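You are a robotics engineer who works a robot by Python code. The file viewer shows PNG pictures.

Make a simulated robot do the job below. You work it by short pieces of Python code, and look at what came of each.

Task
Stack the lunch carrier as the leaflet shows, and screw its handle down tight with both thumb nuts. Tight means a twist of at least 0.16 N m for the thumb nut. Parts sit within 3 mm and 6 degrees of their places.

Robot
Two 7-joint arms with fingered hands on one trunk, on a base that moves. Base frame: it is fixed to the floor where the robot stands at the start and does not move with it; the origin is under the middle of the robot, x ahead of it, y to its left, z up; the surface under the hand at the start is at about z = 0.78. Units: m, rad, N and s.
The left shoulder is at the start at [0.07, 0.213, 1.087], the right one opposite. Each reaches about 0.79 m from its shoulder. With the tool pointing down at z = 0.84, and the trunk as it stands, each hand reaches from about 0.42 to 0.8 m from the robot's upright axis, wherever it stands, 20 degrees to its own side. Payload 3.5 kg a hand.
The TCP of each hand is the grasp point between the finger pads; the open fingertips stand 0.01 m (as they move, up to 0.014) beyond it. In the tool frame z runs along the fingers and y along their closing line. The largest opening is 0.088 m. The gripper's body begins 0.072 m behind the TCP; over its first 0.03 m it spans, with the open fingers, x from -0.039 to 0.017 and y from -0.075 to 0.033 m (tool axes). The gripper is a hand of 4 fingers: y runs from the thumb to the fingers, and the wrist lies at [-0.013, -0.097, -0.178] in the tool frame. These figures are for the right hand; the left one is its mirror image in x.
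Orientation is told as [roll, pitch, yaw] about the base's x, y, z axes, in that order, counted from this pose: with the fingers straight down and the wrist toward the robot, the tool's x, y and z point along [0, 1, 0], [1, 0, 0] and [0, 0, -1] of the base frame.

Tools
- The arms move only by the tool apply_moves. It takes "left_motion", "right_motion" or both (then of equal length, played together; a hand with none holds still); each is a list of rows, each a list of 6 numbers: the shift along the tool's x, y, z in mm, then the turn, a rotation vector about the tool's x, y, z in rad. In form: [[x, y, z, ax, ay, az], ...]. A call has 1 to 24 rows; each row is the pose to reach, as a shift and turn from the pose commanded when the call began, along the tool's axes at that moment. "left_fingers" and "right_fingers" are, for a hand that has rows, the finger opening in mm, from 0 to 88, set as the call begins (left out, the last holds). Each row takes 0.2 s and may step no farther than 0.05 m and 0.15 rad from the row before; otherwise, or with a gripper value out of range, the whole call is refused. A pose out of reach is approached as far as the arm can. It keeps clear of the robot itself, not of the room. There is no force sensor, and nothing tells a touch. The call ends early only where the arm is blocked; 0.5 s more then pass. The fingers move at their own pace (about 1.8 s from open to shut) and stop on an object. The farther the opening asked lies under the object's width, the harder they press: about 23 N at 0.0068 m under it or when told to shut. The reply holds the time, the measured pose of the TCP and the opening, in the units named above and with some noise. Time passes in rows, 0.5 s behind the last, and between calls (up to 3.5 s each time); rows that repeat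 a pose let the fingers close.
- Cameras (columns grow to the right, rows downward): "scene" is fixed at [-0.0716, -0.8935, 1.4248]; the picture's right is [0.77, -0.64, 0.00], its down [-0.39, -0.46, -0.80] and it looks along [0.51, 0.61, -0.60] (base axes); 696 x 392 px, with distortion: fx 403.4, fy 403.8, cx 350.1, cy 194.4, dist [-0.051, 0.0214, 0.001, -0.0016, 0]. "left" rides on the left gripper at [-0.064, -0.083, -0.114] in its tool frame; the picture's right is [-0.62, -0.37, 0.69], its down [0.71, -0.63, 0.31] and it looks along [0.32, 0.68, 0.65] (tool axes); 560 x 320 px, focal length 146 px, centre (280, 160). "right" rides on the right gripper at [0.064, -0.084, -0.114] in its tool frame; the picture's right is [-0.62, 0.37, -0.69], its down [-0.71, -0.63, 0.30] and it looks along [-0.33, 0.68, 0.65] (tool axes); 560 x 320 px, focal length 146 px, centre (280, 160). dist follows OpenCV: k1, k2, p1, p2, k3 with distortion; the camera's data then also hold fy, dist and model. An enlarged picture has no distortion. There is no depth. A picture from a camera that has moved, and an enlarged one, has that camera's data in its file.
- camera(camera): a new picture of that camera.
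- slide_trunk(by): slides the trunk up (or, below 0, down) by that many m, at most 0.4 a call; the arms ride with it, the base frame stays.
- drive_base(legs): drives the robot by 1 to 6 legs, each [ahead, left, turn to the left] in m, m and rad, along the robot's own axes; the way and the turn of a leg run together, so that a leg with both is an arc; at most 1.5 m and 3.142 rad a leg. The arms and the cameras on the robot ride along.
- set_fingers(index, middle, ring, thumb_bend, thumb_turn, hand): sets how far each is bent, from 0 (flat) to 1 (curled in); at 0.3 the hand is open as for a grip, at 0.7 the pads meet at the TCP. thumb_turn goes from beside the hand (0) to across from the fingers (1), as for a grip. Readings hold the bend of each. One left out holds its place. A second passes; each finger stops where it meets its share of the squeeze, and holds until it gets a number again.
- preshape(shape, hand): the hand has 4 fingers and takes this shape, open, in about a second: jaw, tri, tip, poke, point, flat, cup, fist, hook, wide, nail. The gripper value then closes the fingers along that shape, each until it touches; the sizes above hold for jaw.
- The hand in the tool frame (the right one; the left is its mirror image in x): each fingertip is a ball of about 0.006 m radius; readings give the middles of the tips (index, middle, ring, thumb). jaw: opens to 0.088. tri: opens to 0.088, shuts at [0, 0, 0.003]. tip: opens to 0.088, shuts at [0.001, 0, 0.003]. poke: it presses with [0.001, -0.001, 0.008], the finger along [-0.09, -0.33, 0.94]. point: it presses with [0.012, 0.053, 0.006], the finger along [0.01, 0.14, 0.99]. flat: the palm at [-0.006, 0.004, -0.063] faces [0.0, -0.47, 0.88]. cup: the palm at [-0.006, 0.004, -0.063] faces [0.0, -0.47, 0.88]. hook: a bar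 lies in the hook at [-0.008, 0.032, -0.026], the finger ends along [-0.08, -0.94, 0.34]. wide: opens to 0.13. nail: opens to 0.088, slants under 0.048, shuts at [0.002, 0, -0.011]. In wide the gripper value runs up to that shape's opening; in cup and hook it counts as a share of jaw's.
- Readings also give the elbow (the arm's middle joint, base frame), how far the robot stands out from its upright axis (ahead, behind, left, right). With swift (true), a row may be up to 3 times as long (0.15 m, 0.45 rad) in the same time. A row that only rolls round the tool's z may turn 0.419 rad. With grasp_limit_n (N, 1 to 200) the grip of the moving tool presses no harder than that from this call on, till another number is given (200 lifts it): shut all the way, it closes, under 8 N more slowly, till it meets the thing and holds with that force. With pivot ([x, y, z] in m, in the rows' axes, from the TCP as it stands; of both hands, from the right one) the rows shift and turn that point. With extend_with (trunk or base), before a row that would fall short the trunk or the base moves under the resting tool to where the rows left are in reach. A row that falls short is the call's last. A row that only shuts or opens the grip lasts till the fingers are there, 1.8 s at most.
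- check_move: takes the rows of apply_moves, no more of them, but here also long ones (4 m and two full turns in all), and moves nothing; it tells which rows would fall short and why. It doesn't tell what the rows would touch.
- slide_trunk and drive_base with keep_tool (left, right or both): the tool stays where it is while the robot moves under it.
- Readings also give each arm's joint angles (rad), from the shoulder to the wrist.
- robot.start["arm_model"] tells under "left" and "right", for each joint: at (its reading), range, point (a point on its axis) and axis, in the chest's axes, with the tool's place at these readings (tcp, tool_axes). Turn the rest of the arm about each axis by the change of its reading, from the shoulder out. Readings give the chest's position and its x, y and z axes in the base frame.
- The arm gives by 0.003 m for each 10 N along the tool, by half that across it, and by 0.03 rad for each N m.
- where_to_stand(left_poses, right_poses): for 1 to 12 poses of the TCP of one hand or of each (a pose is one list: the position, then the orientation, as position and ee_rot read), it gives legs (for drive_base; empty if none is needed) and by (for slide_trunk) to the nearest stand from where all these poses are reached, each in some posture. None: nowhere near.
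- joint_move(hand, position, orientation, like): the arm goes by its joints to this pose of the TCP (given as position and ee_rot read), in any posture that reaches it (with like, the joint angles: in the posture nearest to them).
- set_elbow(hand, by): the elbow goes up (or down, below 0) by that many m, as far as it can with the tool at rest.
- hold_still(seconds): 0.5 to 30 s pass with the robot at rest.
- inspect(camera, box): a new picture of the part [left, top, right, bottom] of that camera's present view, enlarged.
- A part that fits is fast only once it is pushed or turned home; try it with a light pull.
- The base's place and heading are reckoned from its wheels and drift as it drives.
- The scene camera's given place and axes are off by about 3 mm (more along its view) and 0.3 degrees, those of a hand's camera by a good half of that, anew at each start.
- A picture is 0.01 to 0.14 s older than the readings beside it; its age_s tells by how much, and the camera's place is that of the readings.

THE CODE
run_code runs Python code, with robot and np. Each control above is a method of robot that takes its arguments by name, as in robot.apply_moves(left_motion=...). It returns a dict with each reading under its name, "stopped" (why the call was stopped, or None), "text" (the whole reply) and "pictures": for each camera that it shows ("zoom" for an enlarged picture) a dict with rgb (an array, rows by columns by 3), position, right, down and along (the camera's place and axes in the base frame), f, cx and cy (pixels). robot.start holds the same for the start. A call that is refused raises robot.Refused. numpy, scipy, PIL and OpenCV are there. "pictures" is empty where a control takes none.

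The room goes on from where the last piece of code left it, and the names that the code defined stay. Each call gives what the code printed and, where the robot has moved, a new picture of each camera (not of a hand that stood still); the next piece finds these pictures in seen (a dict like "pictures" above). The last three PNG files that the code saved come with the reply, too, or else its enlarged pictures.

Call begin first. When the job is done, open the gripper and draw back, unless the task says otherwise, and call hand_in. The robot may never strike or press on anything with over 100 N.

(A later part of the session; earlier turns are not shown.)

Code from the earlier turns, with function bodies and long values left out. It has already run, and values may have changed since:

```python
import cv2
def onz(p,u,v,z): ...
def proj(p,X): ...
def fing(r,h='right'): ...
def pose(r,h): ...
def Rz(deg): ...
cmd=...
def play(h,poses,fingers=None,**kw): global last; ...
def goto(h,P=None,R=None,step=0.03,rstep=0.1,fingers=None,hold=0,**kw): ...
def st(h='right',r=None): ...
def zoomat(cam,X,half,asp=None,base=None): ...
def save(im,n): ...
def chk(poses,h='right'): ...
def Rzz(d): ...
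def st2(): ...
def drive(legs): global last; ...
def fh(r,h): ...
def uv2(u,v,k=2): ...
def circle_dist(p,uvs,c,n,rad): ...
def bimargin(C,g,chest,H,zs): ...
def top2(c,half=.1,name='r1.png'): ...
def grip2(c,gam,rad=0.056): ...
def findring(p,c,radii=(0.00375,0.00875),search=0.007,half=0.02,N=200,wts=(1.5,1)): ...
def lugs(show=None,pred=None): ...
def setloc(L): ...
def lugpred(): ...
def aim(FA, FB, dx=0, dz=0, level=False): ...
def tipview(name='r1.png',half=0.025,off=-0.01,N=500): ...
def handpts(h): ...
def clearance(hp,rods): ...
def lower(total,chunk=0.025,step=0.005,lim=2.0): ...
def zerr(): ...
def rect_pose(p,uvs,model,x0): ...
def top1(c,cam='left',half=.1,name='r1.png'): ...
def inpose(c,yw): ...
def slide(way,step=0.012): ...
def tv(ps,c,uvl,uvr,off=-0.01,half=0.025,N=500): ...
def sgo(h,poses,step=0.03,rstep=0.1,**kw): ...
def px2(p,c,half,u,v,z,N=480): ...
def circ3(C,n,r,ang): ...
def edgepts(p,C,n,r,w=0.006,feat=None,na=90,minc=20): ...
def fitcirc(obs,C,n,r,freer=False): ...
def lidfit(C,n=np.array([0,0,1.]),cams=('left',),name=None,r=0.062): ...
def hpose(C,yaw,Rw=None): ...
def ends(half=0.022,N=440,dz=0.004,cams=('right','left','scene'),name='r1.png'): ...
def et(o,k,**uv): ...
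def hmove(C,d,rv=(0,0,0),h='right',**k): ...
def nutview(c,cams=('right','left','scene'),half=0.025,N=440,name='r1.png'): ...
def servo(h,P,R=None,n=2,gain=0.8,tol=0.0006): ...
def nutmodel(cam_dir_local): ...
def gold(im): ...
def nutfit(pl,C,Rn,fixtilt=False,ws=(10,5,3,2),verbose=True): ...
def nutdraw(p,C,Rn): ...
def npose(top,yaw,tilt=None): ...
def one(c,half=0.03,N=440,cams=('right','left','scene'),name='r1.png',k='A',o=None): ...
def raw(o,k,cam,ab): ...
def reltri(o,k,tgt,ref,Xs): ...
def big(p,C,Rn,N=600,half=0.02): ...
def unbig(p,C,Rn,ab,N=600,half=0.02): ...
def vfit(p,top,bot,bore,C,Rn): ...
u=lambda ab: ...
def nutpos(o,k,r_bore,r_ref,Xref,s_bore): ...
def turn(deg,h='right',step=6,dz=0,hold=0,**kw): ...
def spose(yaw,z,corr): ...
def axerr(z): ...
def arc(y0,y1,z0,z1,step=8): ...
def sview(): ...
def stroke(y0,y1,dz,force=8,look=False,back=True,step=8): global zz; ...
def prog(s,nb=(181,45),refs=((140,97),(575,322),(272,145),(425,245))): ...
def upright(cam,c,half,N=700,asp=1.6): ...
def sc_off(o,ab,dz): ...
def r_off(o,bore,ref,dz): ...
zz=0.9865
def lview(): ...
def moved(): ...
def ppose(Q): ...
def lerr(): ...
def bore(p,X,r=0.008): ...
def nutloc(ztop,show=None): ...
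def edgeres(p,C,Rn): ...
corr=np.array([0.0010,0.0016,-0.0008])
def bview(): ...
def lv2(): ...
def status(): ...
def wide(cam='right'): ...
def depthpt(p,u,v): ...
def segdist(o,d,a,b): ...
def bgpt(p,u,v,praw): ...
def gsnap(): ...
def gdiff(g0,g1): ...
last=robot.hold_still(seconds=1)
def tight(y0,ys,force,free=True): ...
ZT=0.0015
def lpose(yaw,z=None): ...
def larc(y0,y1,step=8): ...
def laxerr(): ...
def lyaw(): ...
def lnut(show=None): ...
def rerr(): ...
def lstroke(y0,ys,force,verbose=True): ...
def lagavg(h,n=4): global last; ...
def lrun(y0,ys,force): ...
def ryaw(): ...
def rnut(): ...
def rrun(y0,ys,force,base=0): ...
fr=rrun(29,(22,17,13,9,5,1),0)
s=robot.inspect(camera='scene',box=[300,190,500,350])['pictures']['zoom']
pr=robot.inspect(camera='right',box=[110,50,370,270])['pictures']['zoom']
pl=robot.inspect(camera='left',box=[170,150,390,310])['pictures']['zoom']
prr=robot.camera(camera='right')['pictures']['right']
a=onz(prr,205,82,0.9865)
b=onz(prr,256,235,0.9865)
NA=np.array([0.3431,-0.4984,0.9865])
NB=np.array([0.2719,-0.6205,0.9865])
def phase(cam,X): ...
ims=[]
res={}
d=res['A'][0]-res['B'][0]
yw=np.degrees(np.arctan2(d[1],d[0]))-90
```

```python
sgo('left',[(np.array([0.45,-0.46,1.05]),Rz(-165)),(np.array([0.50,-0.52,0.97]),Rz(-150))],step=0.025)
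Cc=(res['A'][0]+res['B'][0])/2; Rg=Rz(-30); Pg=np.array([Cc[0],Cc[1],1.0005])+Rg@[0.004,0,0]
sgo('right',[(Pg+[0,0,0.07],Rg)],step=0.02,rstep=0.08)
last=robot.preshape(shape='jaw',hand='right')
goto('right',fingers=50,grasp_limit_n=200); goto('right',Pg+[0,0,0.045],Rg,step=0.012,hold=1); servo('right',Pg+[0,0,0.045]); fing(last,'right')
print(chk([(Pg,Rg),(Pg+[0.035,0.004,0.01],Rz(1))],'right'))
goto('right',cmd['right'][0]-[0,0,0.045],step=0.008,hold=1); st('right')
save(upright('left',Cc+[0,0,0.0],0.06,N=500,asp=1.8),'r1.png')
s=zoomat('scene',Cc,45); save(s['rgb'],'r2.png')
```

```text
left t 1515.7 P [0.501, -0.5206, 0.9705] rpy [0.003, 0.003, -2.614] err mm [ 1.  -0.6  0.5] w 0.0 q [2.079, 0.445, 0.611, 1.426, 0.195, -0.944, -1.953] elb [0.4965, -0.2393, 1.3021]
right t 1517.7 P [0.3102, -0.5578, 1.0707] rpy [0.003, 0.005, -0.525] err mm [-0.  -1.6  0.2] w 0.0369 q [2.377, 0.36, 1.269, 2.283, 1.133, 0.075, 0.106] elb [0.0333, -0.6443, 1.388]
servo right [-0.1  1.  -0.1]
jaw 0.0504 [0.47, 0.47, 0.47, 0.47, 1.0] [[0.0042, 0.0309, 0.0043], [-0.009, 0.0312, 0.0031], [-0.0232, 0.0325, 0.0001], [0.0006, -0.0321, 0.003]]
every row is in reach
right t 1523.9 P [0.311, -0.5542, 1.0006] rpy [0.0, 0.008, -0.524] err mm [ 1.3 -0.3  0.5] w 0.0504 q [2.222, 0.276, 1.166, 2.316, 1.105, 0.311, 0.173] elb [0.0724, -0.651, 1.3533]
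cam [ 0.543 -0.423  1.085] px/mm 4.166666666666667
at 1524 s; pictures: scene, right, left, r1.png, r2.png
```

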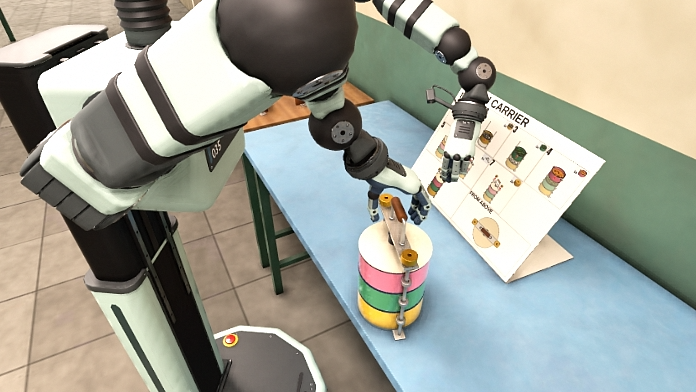

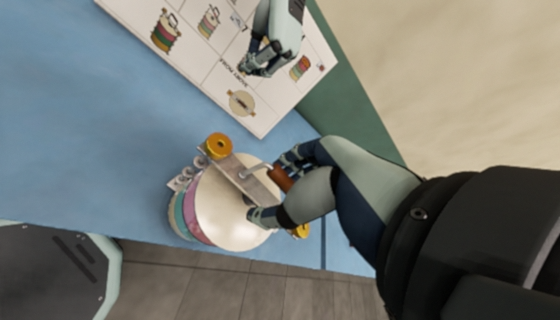

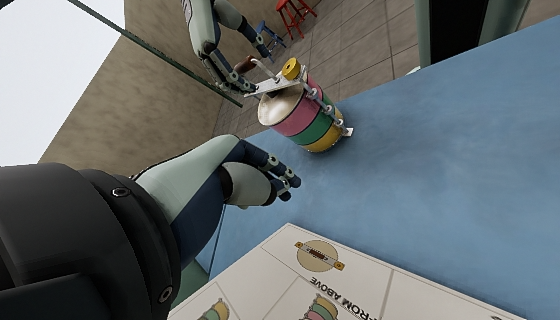

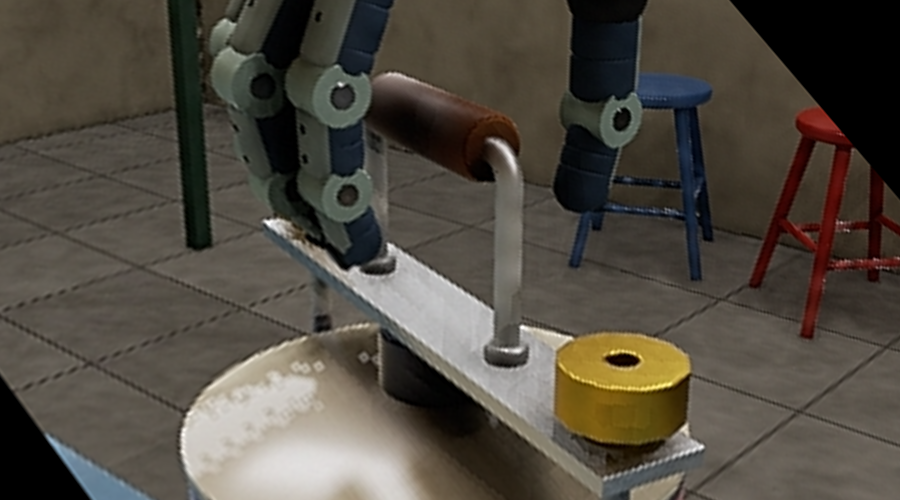

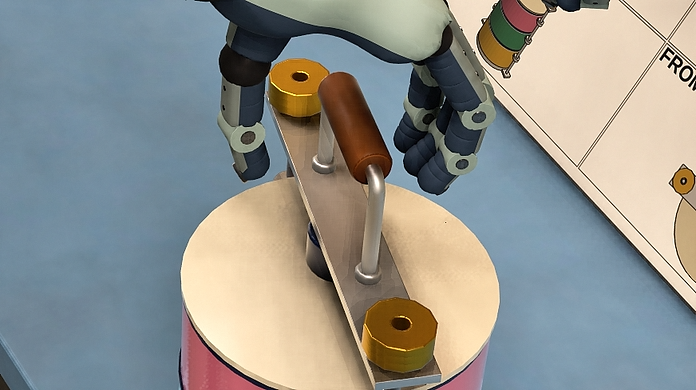

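```python
r=robot.hold_still(seconds=0.5)
print(r['text'])
```

```text
time: 1524.4
left_position: [0.5028, -0.5209, 0.9695]
left_ee_rot: [0.003, 0.001, -2.614]
left_width: 0.0
left_shape: tri
left_bend: [0.72, 0.74, 1.0, 0.72, 1.0]
left_fingertips: [[-0.0083, 0.0005, 0.0026], [0.0091, -0.0049, -0.0007], [0.0222, -0.0038, -0.0554], [-0.0005, 0.0059, -0.0013]]
left_joint angles: [2.079, 0.445, 0.611, 1.426, 0.197, -0.944, -1.955]
left_elbow: [0.4965, -0.2393, 1.3021]
right_position: [0.311, -0.5543, 1.0011]
right_ee_rot: [0.001, 0.006, -0.524]
right_width: 0.0504
right_shape: jaw
right_bend: [0.47, 0.47, 0.47, 0.47, 1.0]
right_fingertips: [[0.0042, 0.0309, 0.0043], [-0.009, 0.0312, 0.0031], [-0.0232, 0.0325, 0.0001], [0.0006, -0.0321, 0.003]]
right_joint angles: [2.224, 0.278, 1.166, 2.316, 1.105, 0.311, 0.173]
right_elbow: [0.0724, -0.651, 1.3533]
trunk travel left (down, up): [-0.75, 0.09]
robot x, y, heading: [0.0467, -0.2435, -0.786]
stands out: [0.601, 0.265, 0.402, 0.341]
chest position: [0.0482, -0.2461, 1.1862]
chest axes: [[0.7073, -0.7069, -0.0035], [0.7069, 0.7073, -0.0005], [0.0028, -0.0021, 1.0]]
at 1524 s; pictures: scene
```

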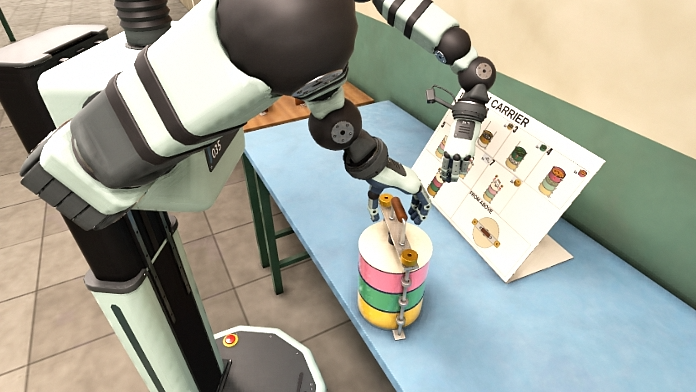

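```python
r=goto('right',fingers=0,hold=3)
st('right'); fing(last,'right')
c=np.array([0.308,-0.5596,0.99])
im=upright('left',c,0.06); save(im,'a.png')
```

```text
right t 1527.9 P [0.3105, -0.5539, 0.9995] rpy [0.005, 0.007, -0.523] err mm [ 0.8 -0.  -0.6] w 0.0 q [2.222, 0.278, 1.164, 2.321, 1.105, 0.314, 0.175] elb [0.0708, -0.6515, 1.353]
jaw 0.0 [0.7, 0.73, 0.72, 0.7, 1.0] [[0.0049, 0.004, 0.0024], [-0.0082, -0.0009, 0.0013], [-0.023, 0.0004, 0.0003], [0.0008, -0.0014, 0.0005]]
cam [ 0.543 -0.423  1.085] px/mm 5.833333333333334
at 1528 s; pictures: scene, right, a.png
```

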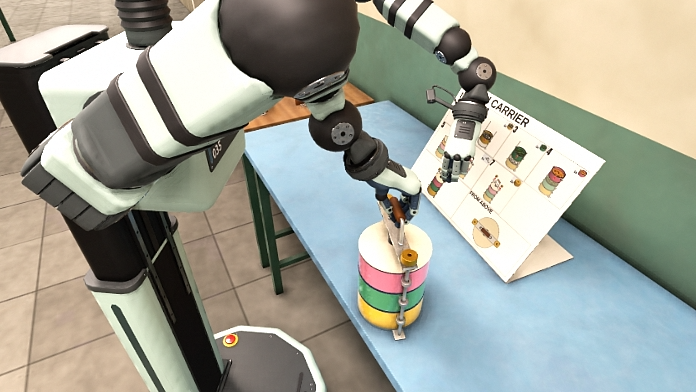

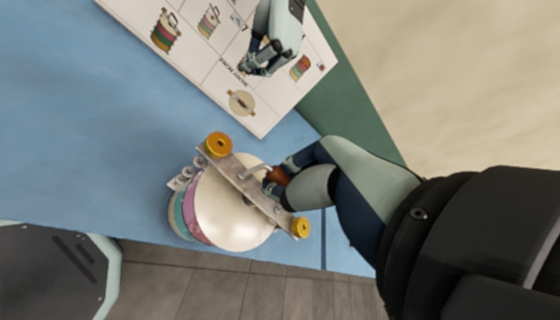

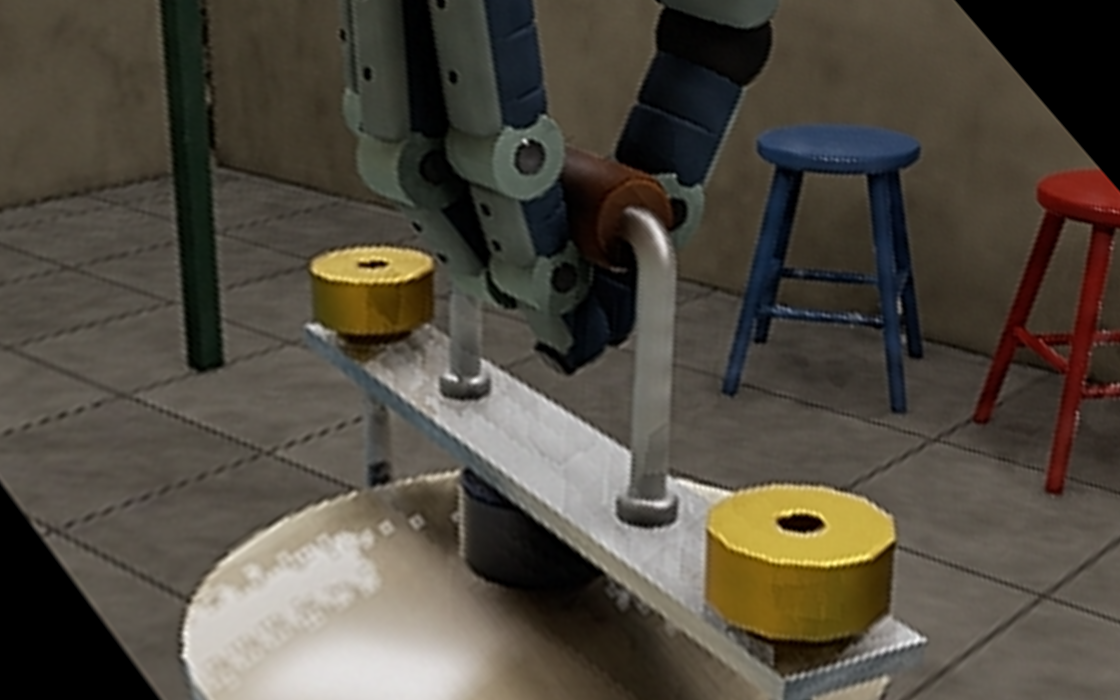

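```python
P0,R0=cmd['right'][0].copy(),cmd['right'][1].copy()
cb=np.array([0.308,-0.5596,0.80])
z0=zoomat('scene',cb,45); save(z0['rgb'],'a.png')
for dz in (0.002,0.004,0.006,0.008):
    goto('right',P0+[0,0,dz],R0,hold=1); print(dz,rerr(),last['right_ee_rot'],last['right_bend'],last['right_width'])
z1=zoomat('scene',cb,45); save(z1['rgb'],'b.png')
im=upright('left',c,0.06); save(im,'c.png')
```

```text
0.002 [ 0.6 -1.1 -1.6] [0.005, 0.007, -0.523] [0.7, 0.73, 0.72, 0.7, 1.0] 0.0
0.004 [ 0.1 -1.4 -3.1] [0.005, 0.009, -0.523] [0.7, 0.73, 0.72, 0.7, 1.0] 0.0
0.006 [-0.5 -2.3 -4.4] [0.005, 0.009, -0.523] [0.7, 0.73, 0.72, 0.71, 1.0] 0.0
0.008 [-0.3 -0.5 -4.1] [0.005, 0.007, -0.523] [0.7, 0.73, 0.71, 0.71, 1.0] 0.0
cam [ 0.542 -0.424  1.084] px/mm 5.833333333333334
at 1531 s; pictures: scene, right, a.png, b.png, c.png
```

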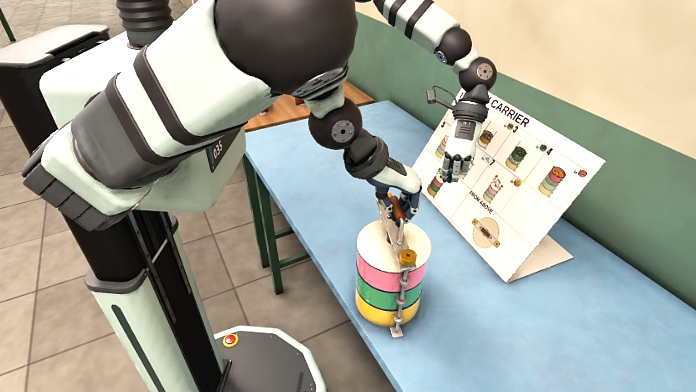

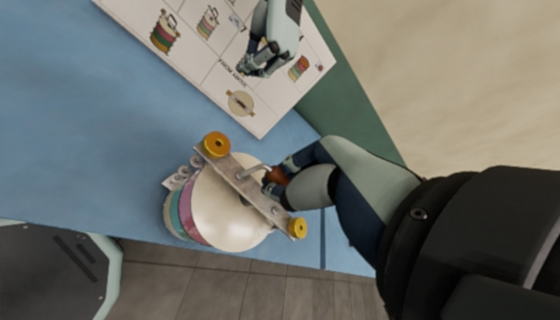

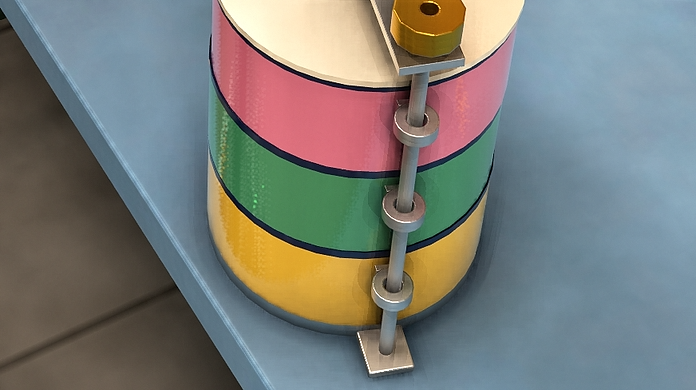

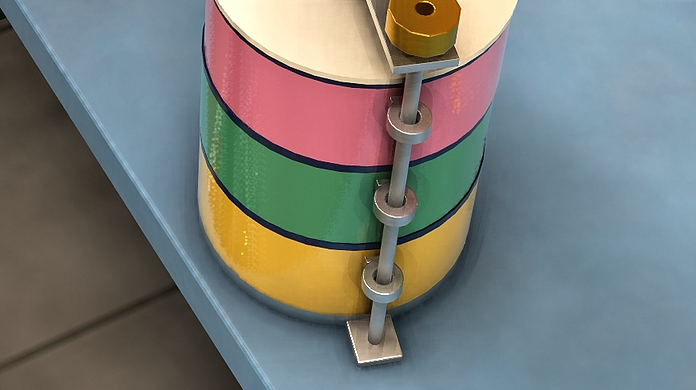

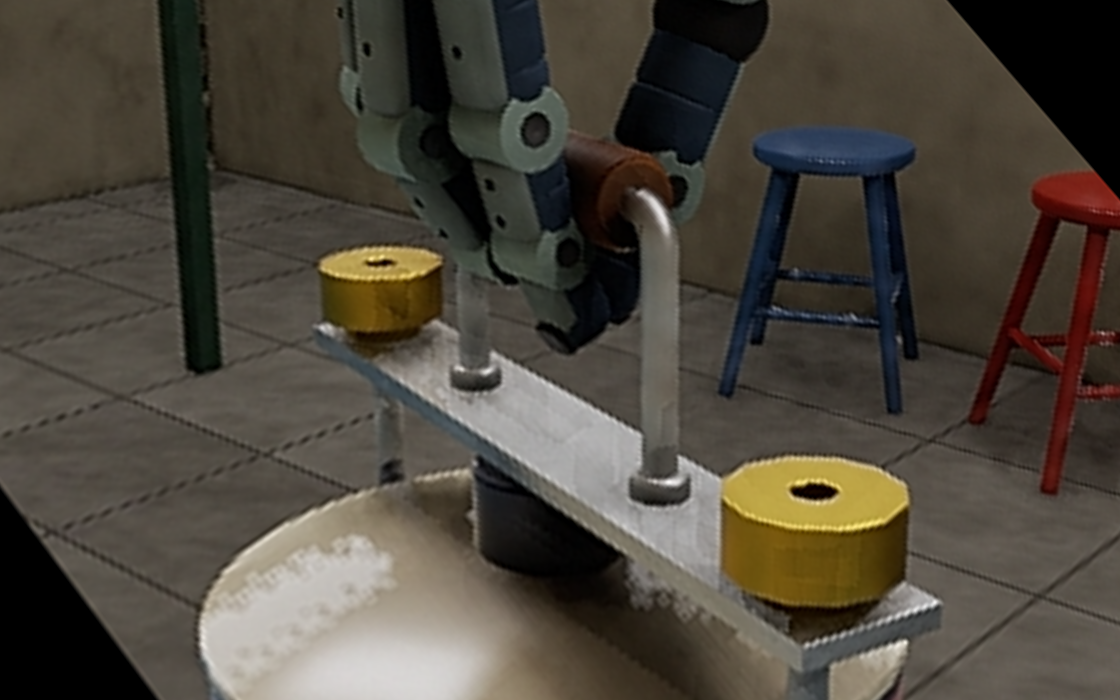

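```python
for dz in (0.011,0.015):
    goto('right',P0+[0,0,dz],R0,hold=1); print(dz,rerr(),last['right_ee_rot'],last['right_bend'],last['right_width'])
z1=zoomat('scene',cb,45); save(z1['rgb'],'a.png')
e=rerr()
if e[2]>-6.5 and last['right_width']<0.003:
    goto('right',P0+[0.030,0.002,0.015],R0,step=0.004,hold=2); print(rerr(),last['right_ee_rot'],last['right_bend'],last['right_width'])
z1=zoomat('scene',cb+[0.015,0,0],45); save(z1['rgb'],'b.png')
im=upright('left',c+[0.03,0,0.01],0.06); save(im,'c.png')
```

```text
0.011 [-1.1 -0.4 -5.4] [0.005, 0.007, -0.523] [0.7, 0.73, 0.71, 0.71, 1.0] 0.0
0.015 [-0.3 -1.2  0.2] [0.005, 0.007, -0.523] [0.7, 0.73, 0.71, 0.71, 1.0] 0.0
[ 0.4 -1.5  0.9] [0.002, 0.002, -0.524] [0.69, 0.73, 0.71, 0.71, 1.0] 0.0
cam [ 0.542 -0.424  1.084] px/mm 5.833333333333334
at 1537 s; pictures: scene, right, a.png, b.png, c.png
```

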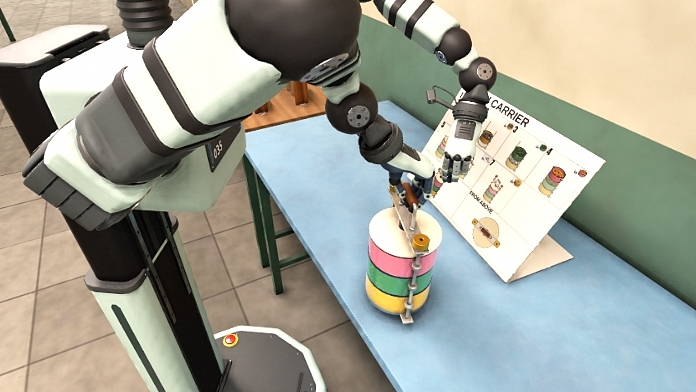

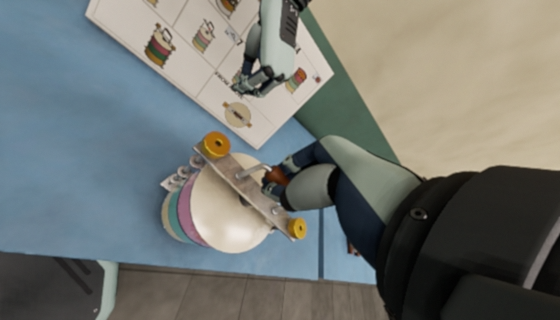

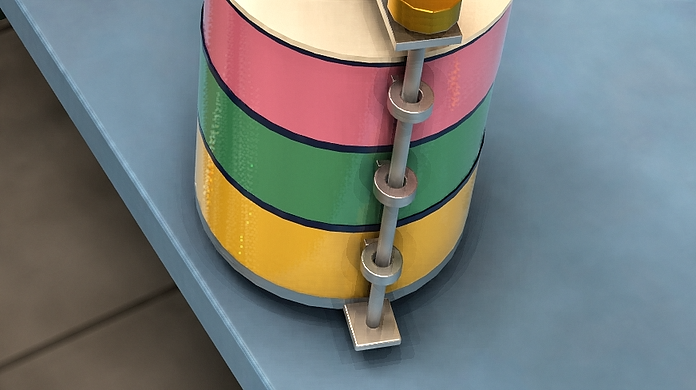

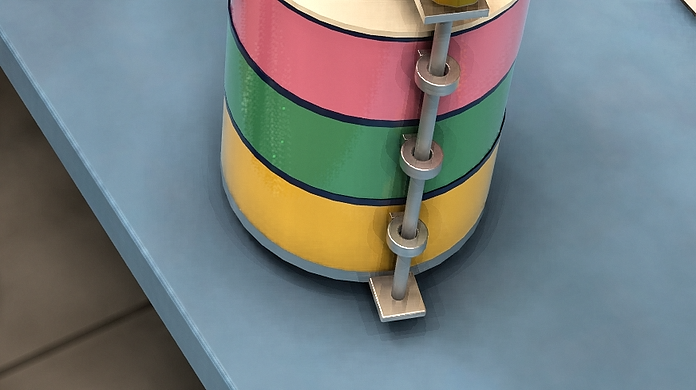

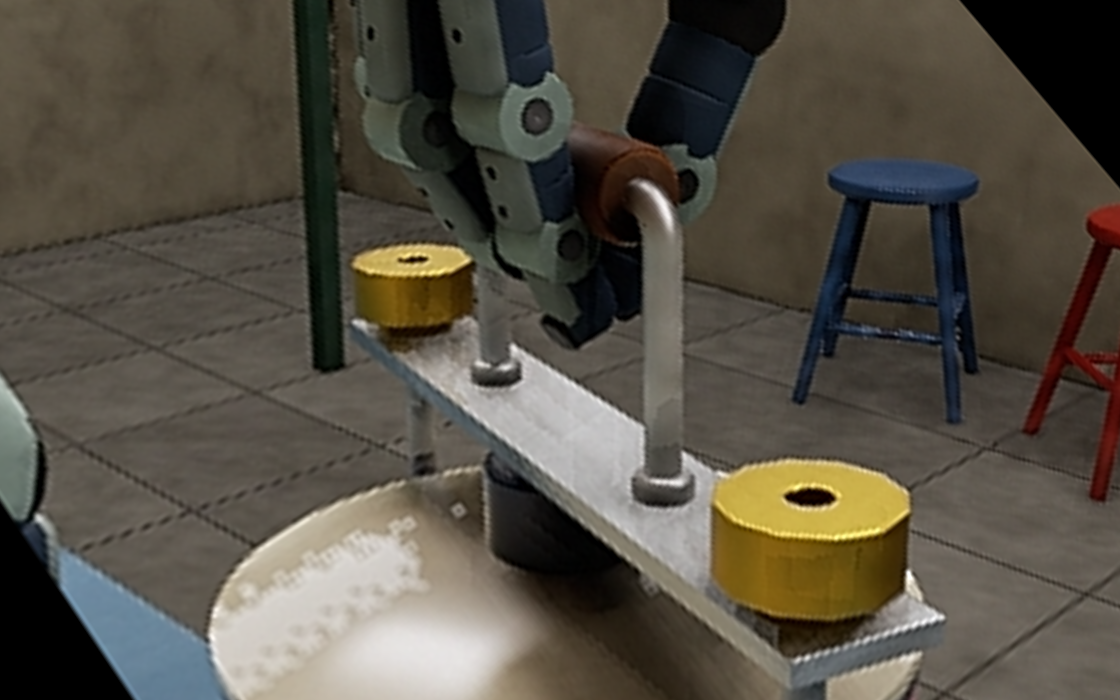

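```python
Pt=np.array([0.345,-0.549,P0[2]+0.013])
print(chk([(Pt,Rz(1)),(Pt-[0,0,0.014],Rz(1)),(Pt+[0,0,0.07],Rz(1))],'right'))
sgo('right',[(Pt,Rz(1))],step=0.004,rstep=0.03,hold=3); print(rerr(),last['right_ee_rot'],last['right_bend'],last['right_width'])
z1=zoomat('scene',np.array([0.342,-0.555,0.88]),85); save(z1['rgb'],'b.png')
im=upright('left',np.array([0.342,-0.555,0.99]),0.06); save(im,'c.png')
```

```text
every row is in reach
right t 1537.7 P [0.3457, -0.551, 1.014] rpy [0.002, 0.002, -0.51] err mm [ 0.7 -2.   0.9] w 0.0 q [2.199, 0.222, 1.208, 2.183, 1.108, 0.267, 0.099] elb [0.0872, -0.6454, 1.3527]
[ 0.7 -2.   0.9] [0.002, 0.002, -0.51] [0.7, 0.73, 0.71, 0.71, 1.0] 0.0
cam [ 0.542 -0.424  1.084] px/mm 5.833333333333334
at 1539 s; pictures: scene, right, b.png, c.png
```

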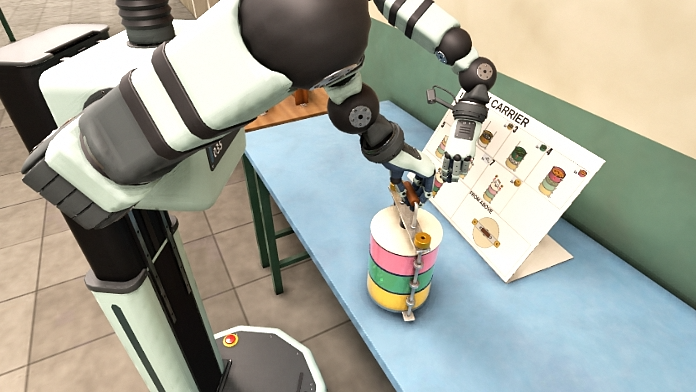

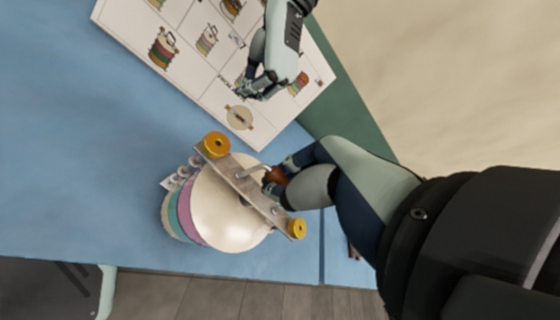

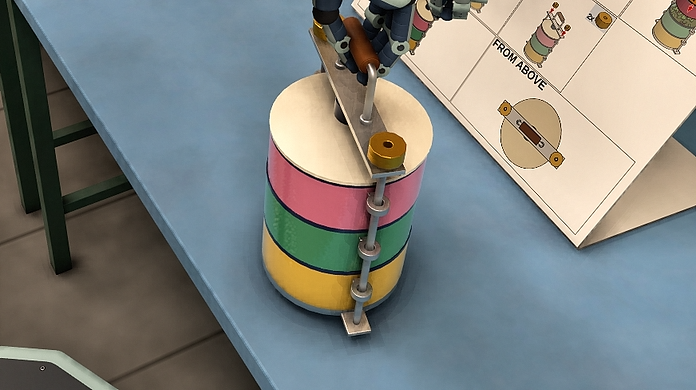

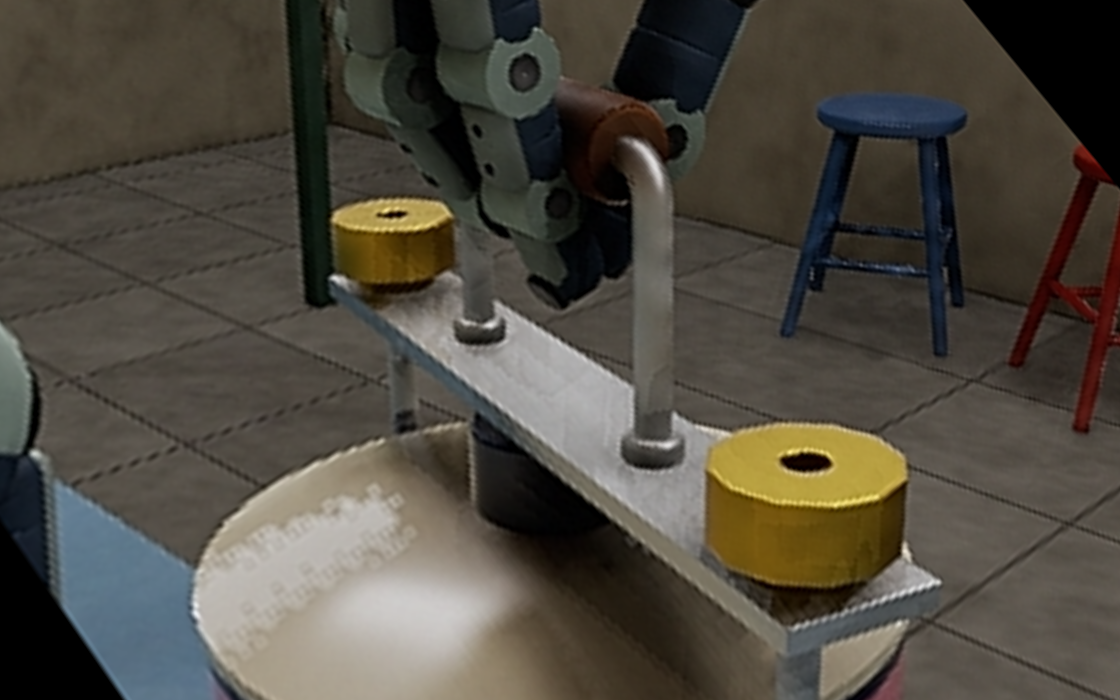

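```python
print(last['text']); print(cmd['right']); print(Rz(1))
```

```text
time: 1537.7
left_position: [0.5035, -0.5212, 0.9692]
left_ee_rot: [0.001, 0.001, -2.614]
left_width: 0.0
left_shape: tri
left_bend: [0.72, 0.74, 1.0, 0.72, 1.0]
left_fingertips: [[-0.0086, -0.0007, 0.0023], [0.0091, -0.0049, -0.0007], [0.0222, -0.0038, -0.0554], [-0.0005, 0.0059, -0.0013]]
left_joint angles: [2.079, 0.447, 0.609, 1.431, 0.195, -0.939, -1.955]
left_elbow: [0.5006, -0.2388, 1.3016]
right_position: [0.3457, -0.551, 1.014]
right_ee_rot: [0.002, 0.002, -0.51]
right_width: 0.0
right_shape: jaw
right_bend: [0.7, 0.73, 0.71, 0.71, 1.0]
right_fingertips: [[0.0058, 0.005, 0.0042], [-0.0082, -0.0009, 0.0013], [-0.0234, 0.0018, 0.0009], [0.0, -0.0031, 0.0016]]
right_joint angles: [2.199, 0.222, 1.208, 2.183, 1.108, 0.267, 0.099]
right_elbow: [0.0872, -0.6454, 1.3527]
right joints allow a turn about the tool's z of: [1.047, -3.142]
trunk travel left (down, up): [-0.75, 0.09]
robot x, y, heading: [0.0468, -0.2435, -0.786]
stands out: [0.603, 0.265, 0.402, 0.322]
chest position: [0.0492, -0.248, 1.1879]
chest axes: [[0.7073, -0.7069, -0.0056], [0.7069, 0.7073, -0.0005], [0.0043, -0.0036, 1.0]]
[array([ 0.345 , -0.549 ,  1.0131]), array([[ 0.4848,  0.8746,  0.    ],
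       [ 0.8746, -0.4848,  0.    ],
       [ 0.    ,  0.    , -1.    ]])]
[[ 0.4848  0.8746  0.    ]
 [ 0.8746 -0.4848  0.    ]
 [ 0.      0.     -1.    ]]
at 1539 s; pictures: none, as the robot has not moved
```

```python
R0=np.array([[0,1,0],[1,0,0],[0,0,-1.]])
print(Rz(1)); print(pose(last,'right')[1].round(3)); print(cmd['right'][1].round(3)); print(pose(last,'left')[1].round(3)); print(cmd['left'][1].round(3))
```

```text
[[-0.0175  0.9998  0.    ]
 [ 0.9998  0.0175  0.    ]
 [ 0.      0.     -1.    ]]
[[ 0.488  0.873 -0.001]
 [ 0.873 -0.488  0.003]
 [ 0.002 -0.002 -1.   ]]
[[ 0.485  0.875  0.   ]
 [ 0.875 -0.485  0.   ]
 [ 0.     0.    -1.   ]]
[[ 0.503 -0.864  0.001]
 [-0.864 -0.503 -0.   ]
 [ 0.001 -0.001 -1.   ]]
[[ 0.5   -0.866  0.   ]
 [-0.866 -0.5    0.   ]
 [ 0.     0.    -1.   ]]
at 1539 s; pictures: none, as the robot has not moved
```

```python
print(chk([(Pt,Rz(1)),(Pt-[0,0,0.014],Rz(1)),(Pt+[0,0,0.07],Rz(1))],'right'))
sgo('right',[(Pt,Rz(1))],step=0.004,rstep=0.03,hold=3); print(rerr(),last['right_ee_rot'],last['right_bend'],last['right_width'])
zz1=zoomat('scene',np.array([0.342,-0.555,0.88]),85); save(zz1['rgb'],'b.png')
im=upright('left',np.array([0.342,-0.555,0.99]),0.06); save(im,'c.png')
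```

```text
every row is in reach
right t 1543.0 P [0.3457, -0.5503, 1.0137] rpy [-0.005, 0.003, 0.016] err mm [ 0.7 -1.3  0.6] w 0.0 q [2.124, 0.473, 1.182, 2.168, 0.787, 0.171, -0.679] elb [0.0354, -0.6918, 1.3235]
[ 0.7 -1.3  0.6] [-0.005, 0.003, 0.016] [0.69, 0.73, 0.71, 0.71, 1.0] 0.0
cam [ 0.542 -0.424  1.084] px/mm 5.833333333333334
at 1543 s; pictures: scene, right, b.png, c.png
```

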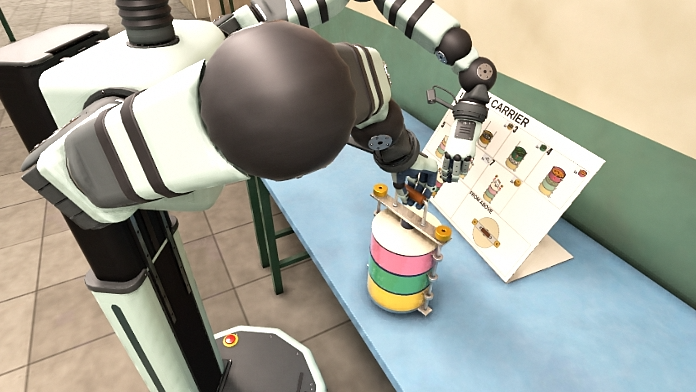

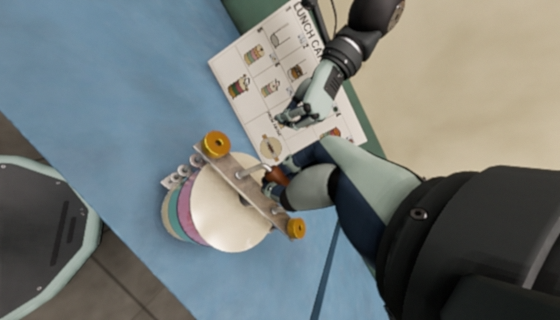

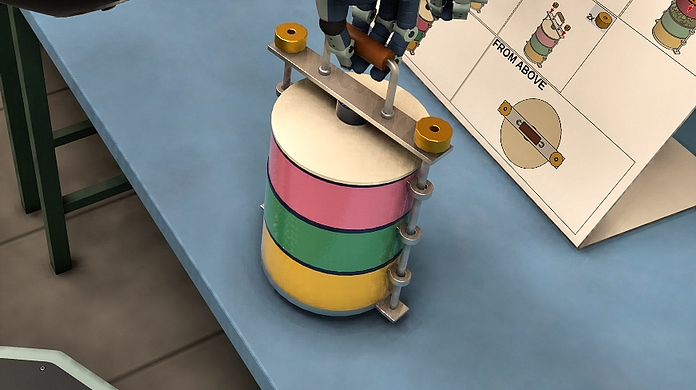

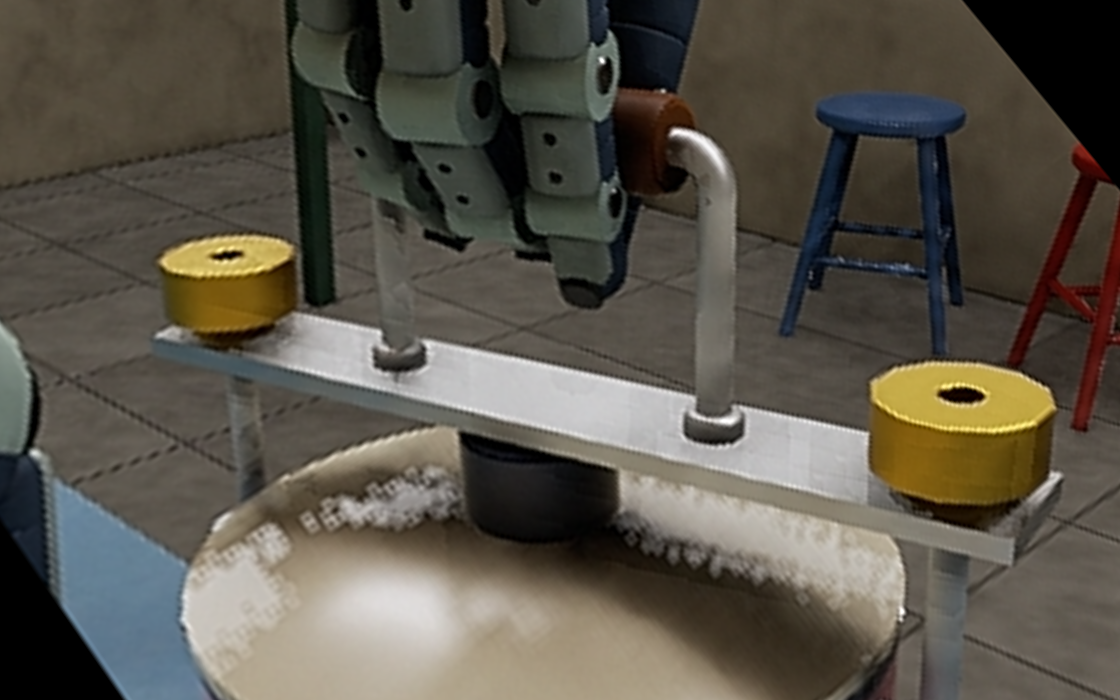

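```python
for zc_ in (1.009,1.006,1.004,1.002,1.000,0.998):
    goto('right',[0.345,-0.549,zc_],Rz(1),step=0.002,hold=1); print(zc_,rerr(),last['right_position'],last['right_ee_rot'],last['right_bend'])
zz1=zoomat('scene',np.array([0.342,-0.555,0.88]),85); save(zz1['rgb'],'b.png')
im=upright('left',np.array([0.342,-0.555,0.99]),0.06); save(im,'c.png')
```

```text
1.009 [ 0.  -1.6  0.7] [0.345, -0.5506, 1.0097] [-0.005, 0.003, 0.016] [0.69, 0.73, 0.71, 0.71, 1.0]
1.006 [-0.9 -2.1  1.5] [0.3441, -0.5511, 1.0075] [-0.005, 0.003, 0.016] [0.69, 0.73, 0.71, 0.71, 1.0]
1.004 [-0.3 -2.   1.4] [0.3447, -0.551, 1.0054] [-0.005, 0.001, 0.016] [0.69, 0.73, 0.71, 0.71, 1.0]
1.002 [-0.2 -1.   1.8] [0.3448, -0.55, 1.0038] [-0.005, 0.002, 0.019] [0.69, 0.73, 0.71, 0.71, 1.0]
1.0 [-0.8  0.1  2.6] [0.3442, -0.5489, 1.0026] [-0.007, 0.0, 0.019] [0.69, 0.73, 0.71, 0.71, 1.0]
0.998 [-0.6  0.4  4.2] [0.3444, -0.5486, 1.0022] [-0.007, 0.0, 0.019] [0.69, 0.73, 0.71, 0.71, 1.0]
cam [ 0.542 -0.423  1.084] px/mm 5.833333333333334
at 1548 s; pictures: scene, right, b.png, c.png
```

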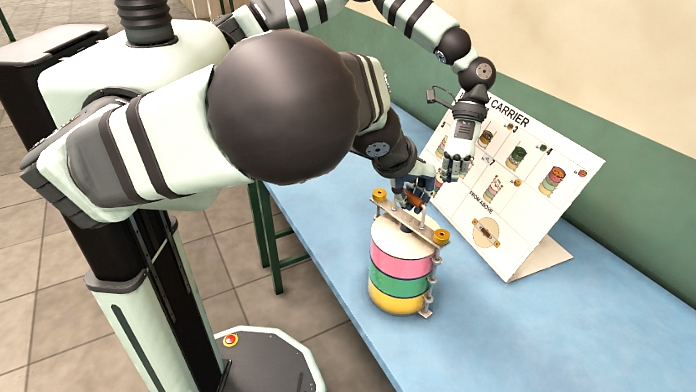

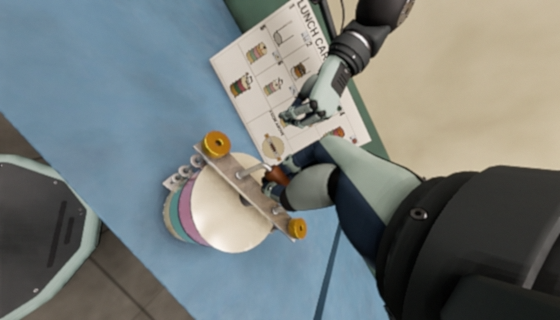

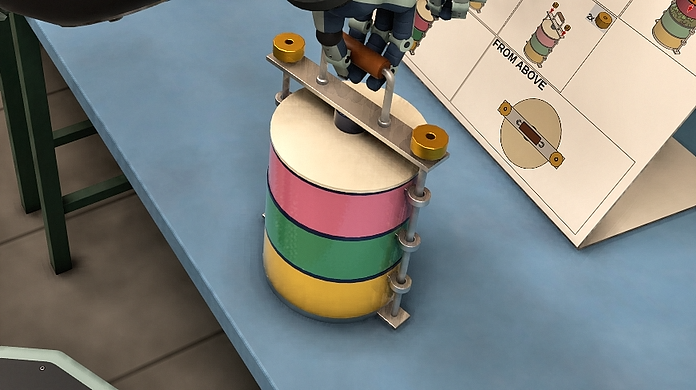

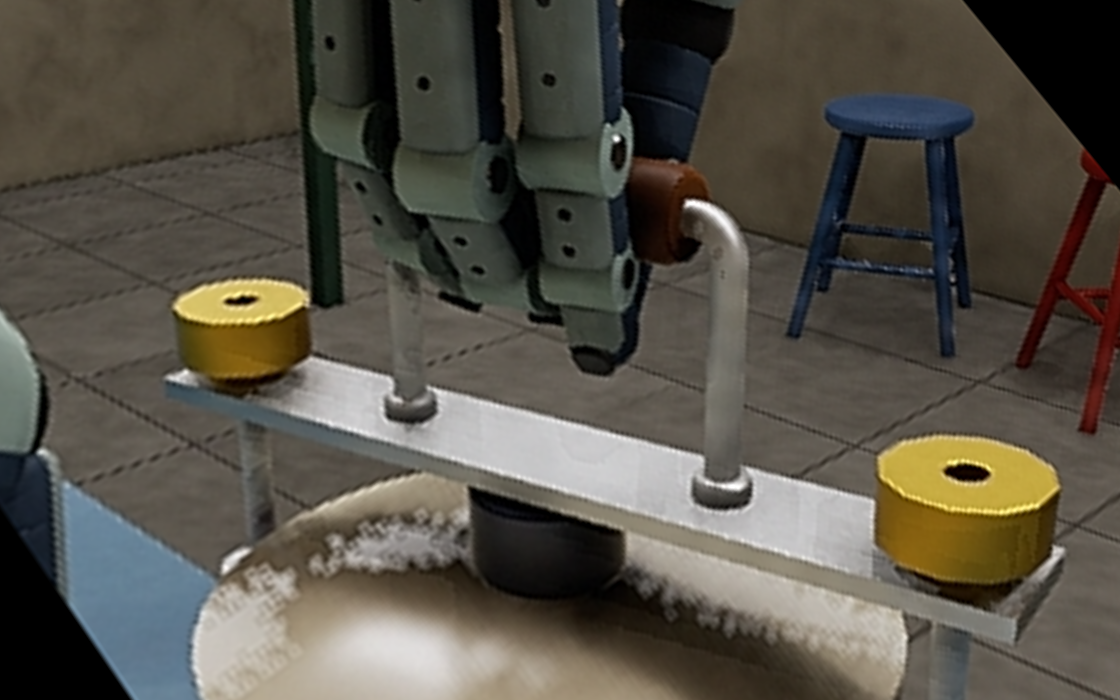

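```python
goto('right',[0.345,-0.549,0.997],Rz(1),hold=1); print(rerr())
goto('right',fingers=52,hold=6); st('right'); fing(last,'right')
zz1=zoomat('scene',np.array([0.342,-0.555,0.99]),45); save(zz1['rgb'],'b.png')
im=upright('left',np.array([0.342,-0.555,0.99]),0.06); save(im,'c.png')
```

```text
[-0.1 -2.3  4.9]
right t 1551.6 P [0.3436, -0.5503, 0.9969] rpy [0.0, 0.005, 0.018] err mm [-1.4 -1.3 -0.1] w 0.0525 q [2.086, 0.464, 1.154, 2.161, 0.759, 0.213, -0.702] elb [0.0394, -0.6916, 1.3157]
jaw 0.0525 [0.47, 0.46, 0.47, 0.47, 1.0] [[0.0048, 0.0311, 0.0043], [-0.0094, 0.0323, 0.0032], [-0.0224, 0.032, -0.0005], [-0.0002, -0.0328, 0.0033]]
cam [ 0.541 -0.423  1.084] px/mm 5.833333333333334
at 1552 s; pictures: scene, right, b.png, c.png
```

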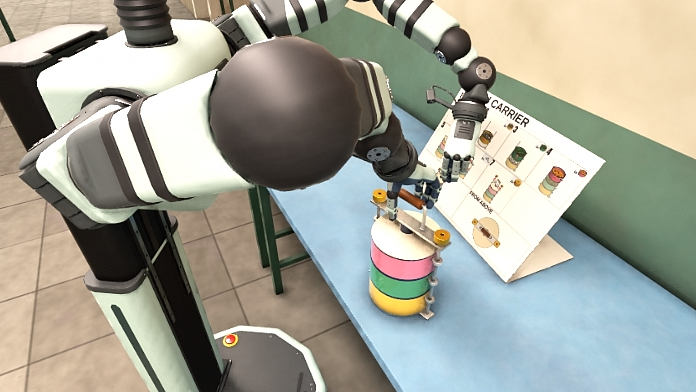

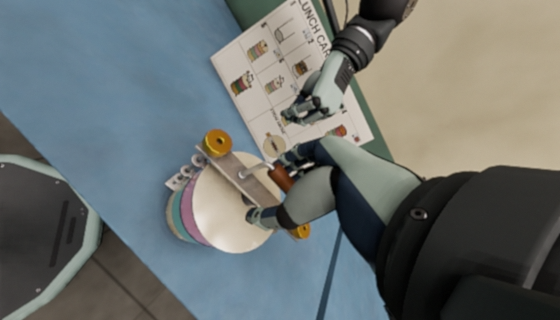

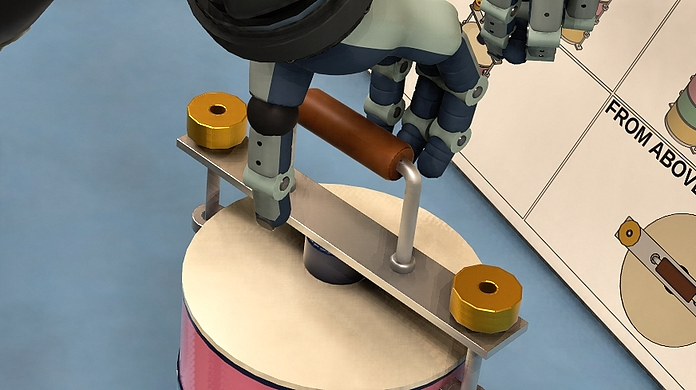

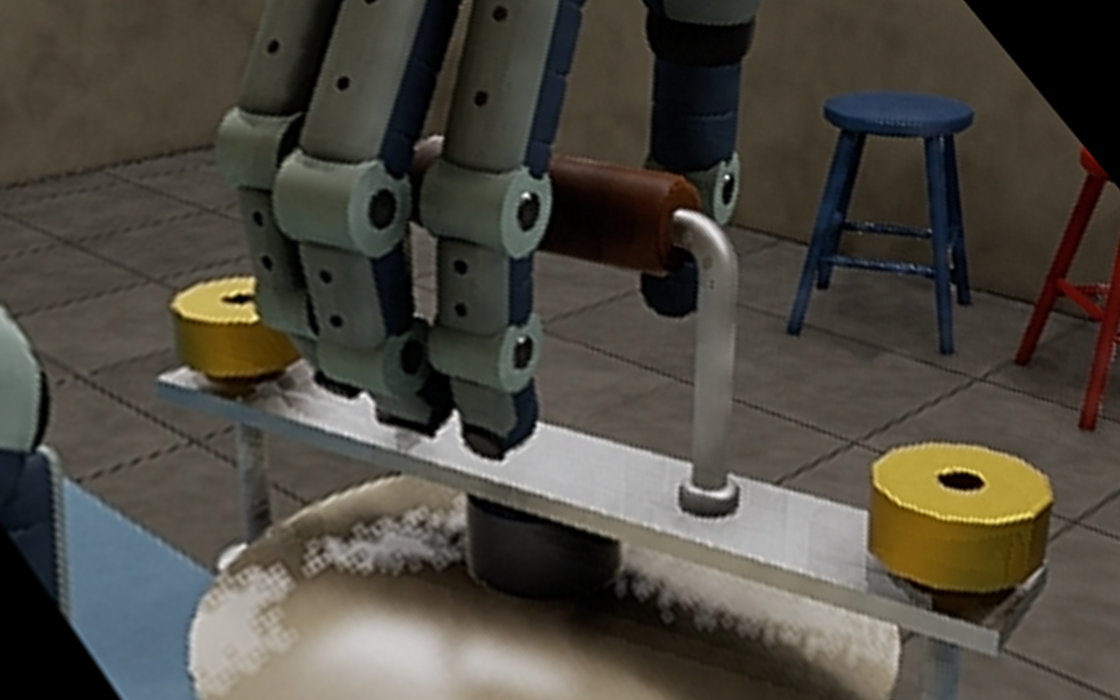

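```python
sgo('right',[(np.array([0.345,-0.549,1.075]),Rz(1))],step=0.01)
XA=np.array([0.342,-0.555-0.075,0.9865]); XB=np.array([0.342,-0.555+0.075,0.9865])
zz1=zoomat('scene',np.array([0.342,-0.555,0.90]),80); save(zz1['rgb'],'b.png')
p=robot.camera(camera='right')['pictures']['right']; print(proj(p,np.array([XA,XB])))
p=robot.camera(camera='left')['pictures']['left']; print(proj(p,np.array([XA,XB]))); save(p['rgb'],'c.png')
```

```text
right t 1554.2 P [0.3437, -0.5498, 1.0753] rpy [0.0, 0.005, 0.018] err mm [-1.3 -0.8  0.3] w 0.0525 q [2.265, 0.492, 1.258, 2.124, 0.848, -0.026, -0.635] elb [0.0159, -0.6798, 1.353]
[[266.782  231.9811]
 [191.8471 165.1205]]
[[236.7576 113.147 ]
 [300.6719  53.7491]]
at 1554 s; pictures: scene, right, b.png, c.png
```

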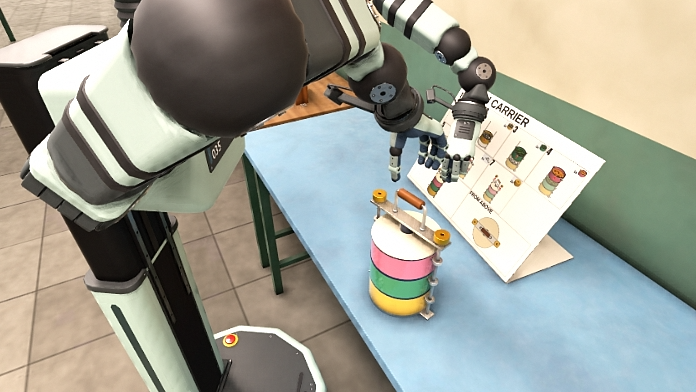

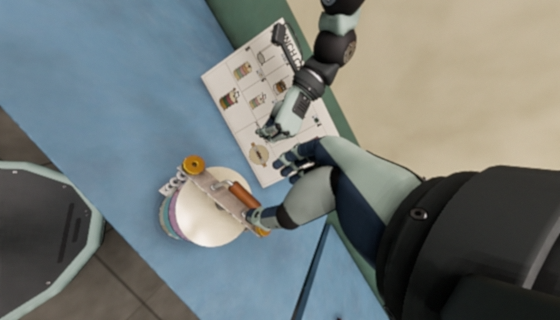

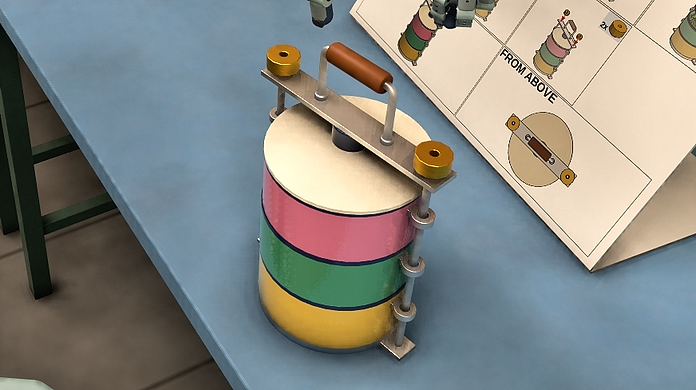

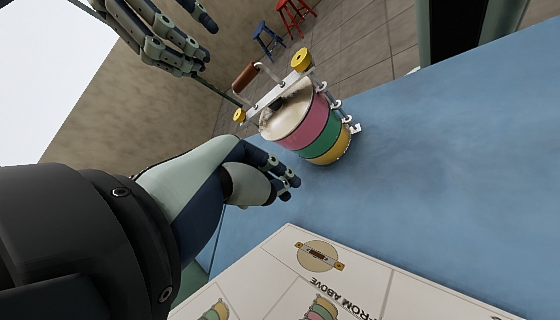

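```python
X1=np.array([0.344,-0.631,0.9865]); X2=np.array([0.342,-0.477,0.9865])
out=[]
for cam,X in (('left',X1),('left',X2),('right',X2),('scene',X1),('scene',X2)):
    try:
        C_,ph_,im_=phase(cam,X); print(cam,C_.round(4),round(ph_,1)); out.append(im_)
    except Exception as ex: print(cam,X,ex)
save(np.hstack(out),'a.png')
```

```text
left [ 0.3463 -0.6279  0.9865] 3.5
left [ 0.3402 -0.4755  0.9865] 25.9
right [ 0.3454 -0.4811  0.9865] 23.6
scene [ 0.3464 -0.6234  0.9865] 7.0
scene [ 0.345  -0.4786  0.9865] 22.2
at 1554 s; pictures: a.png
```

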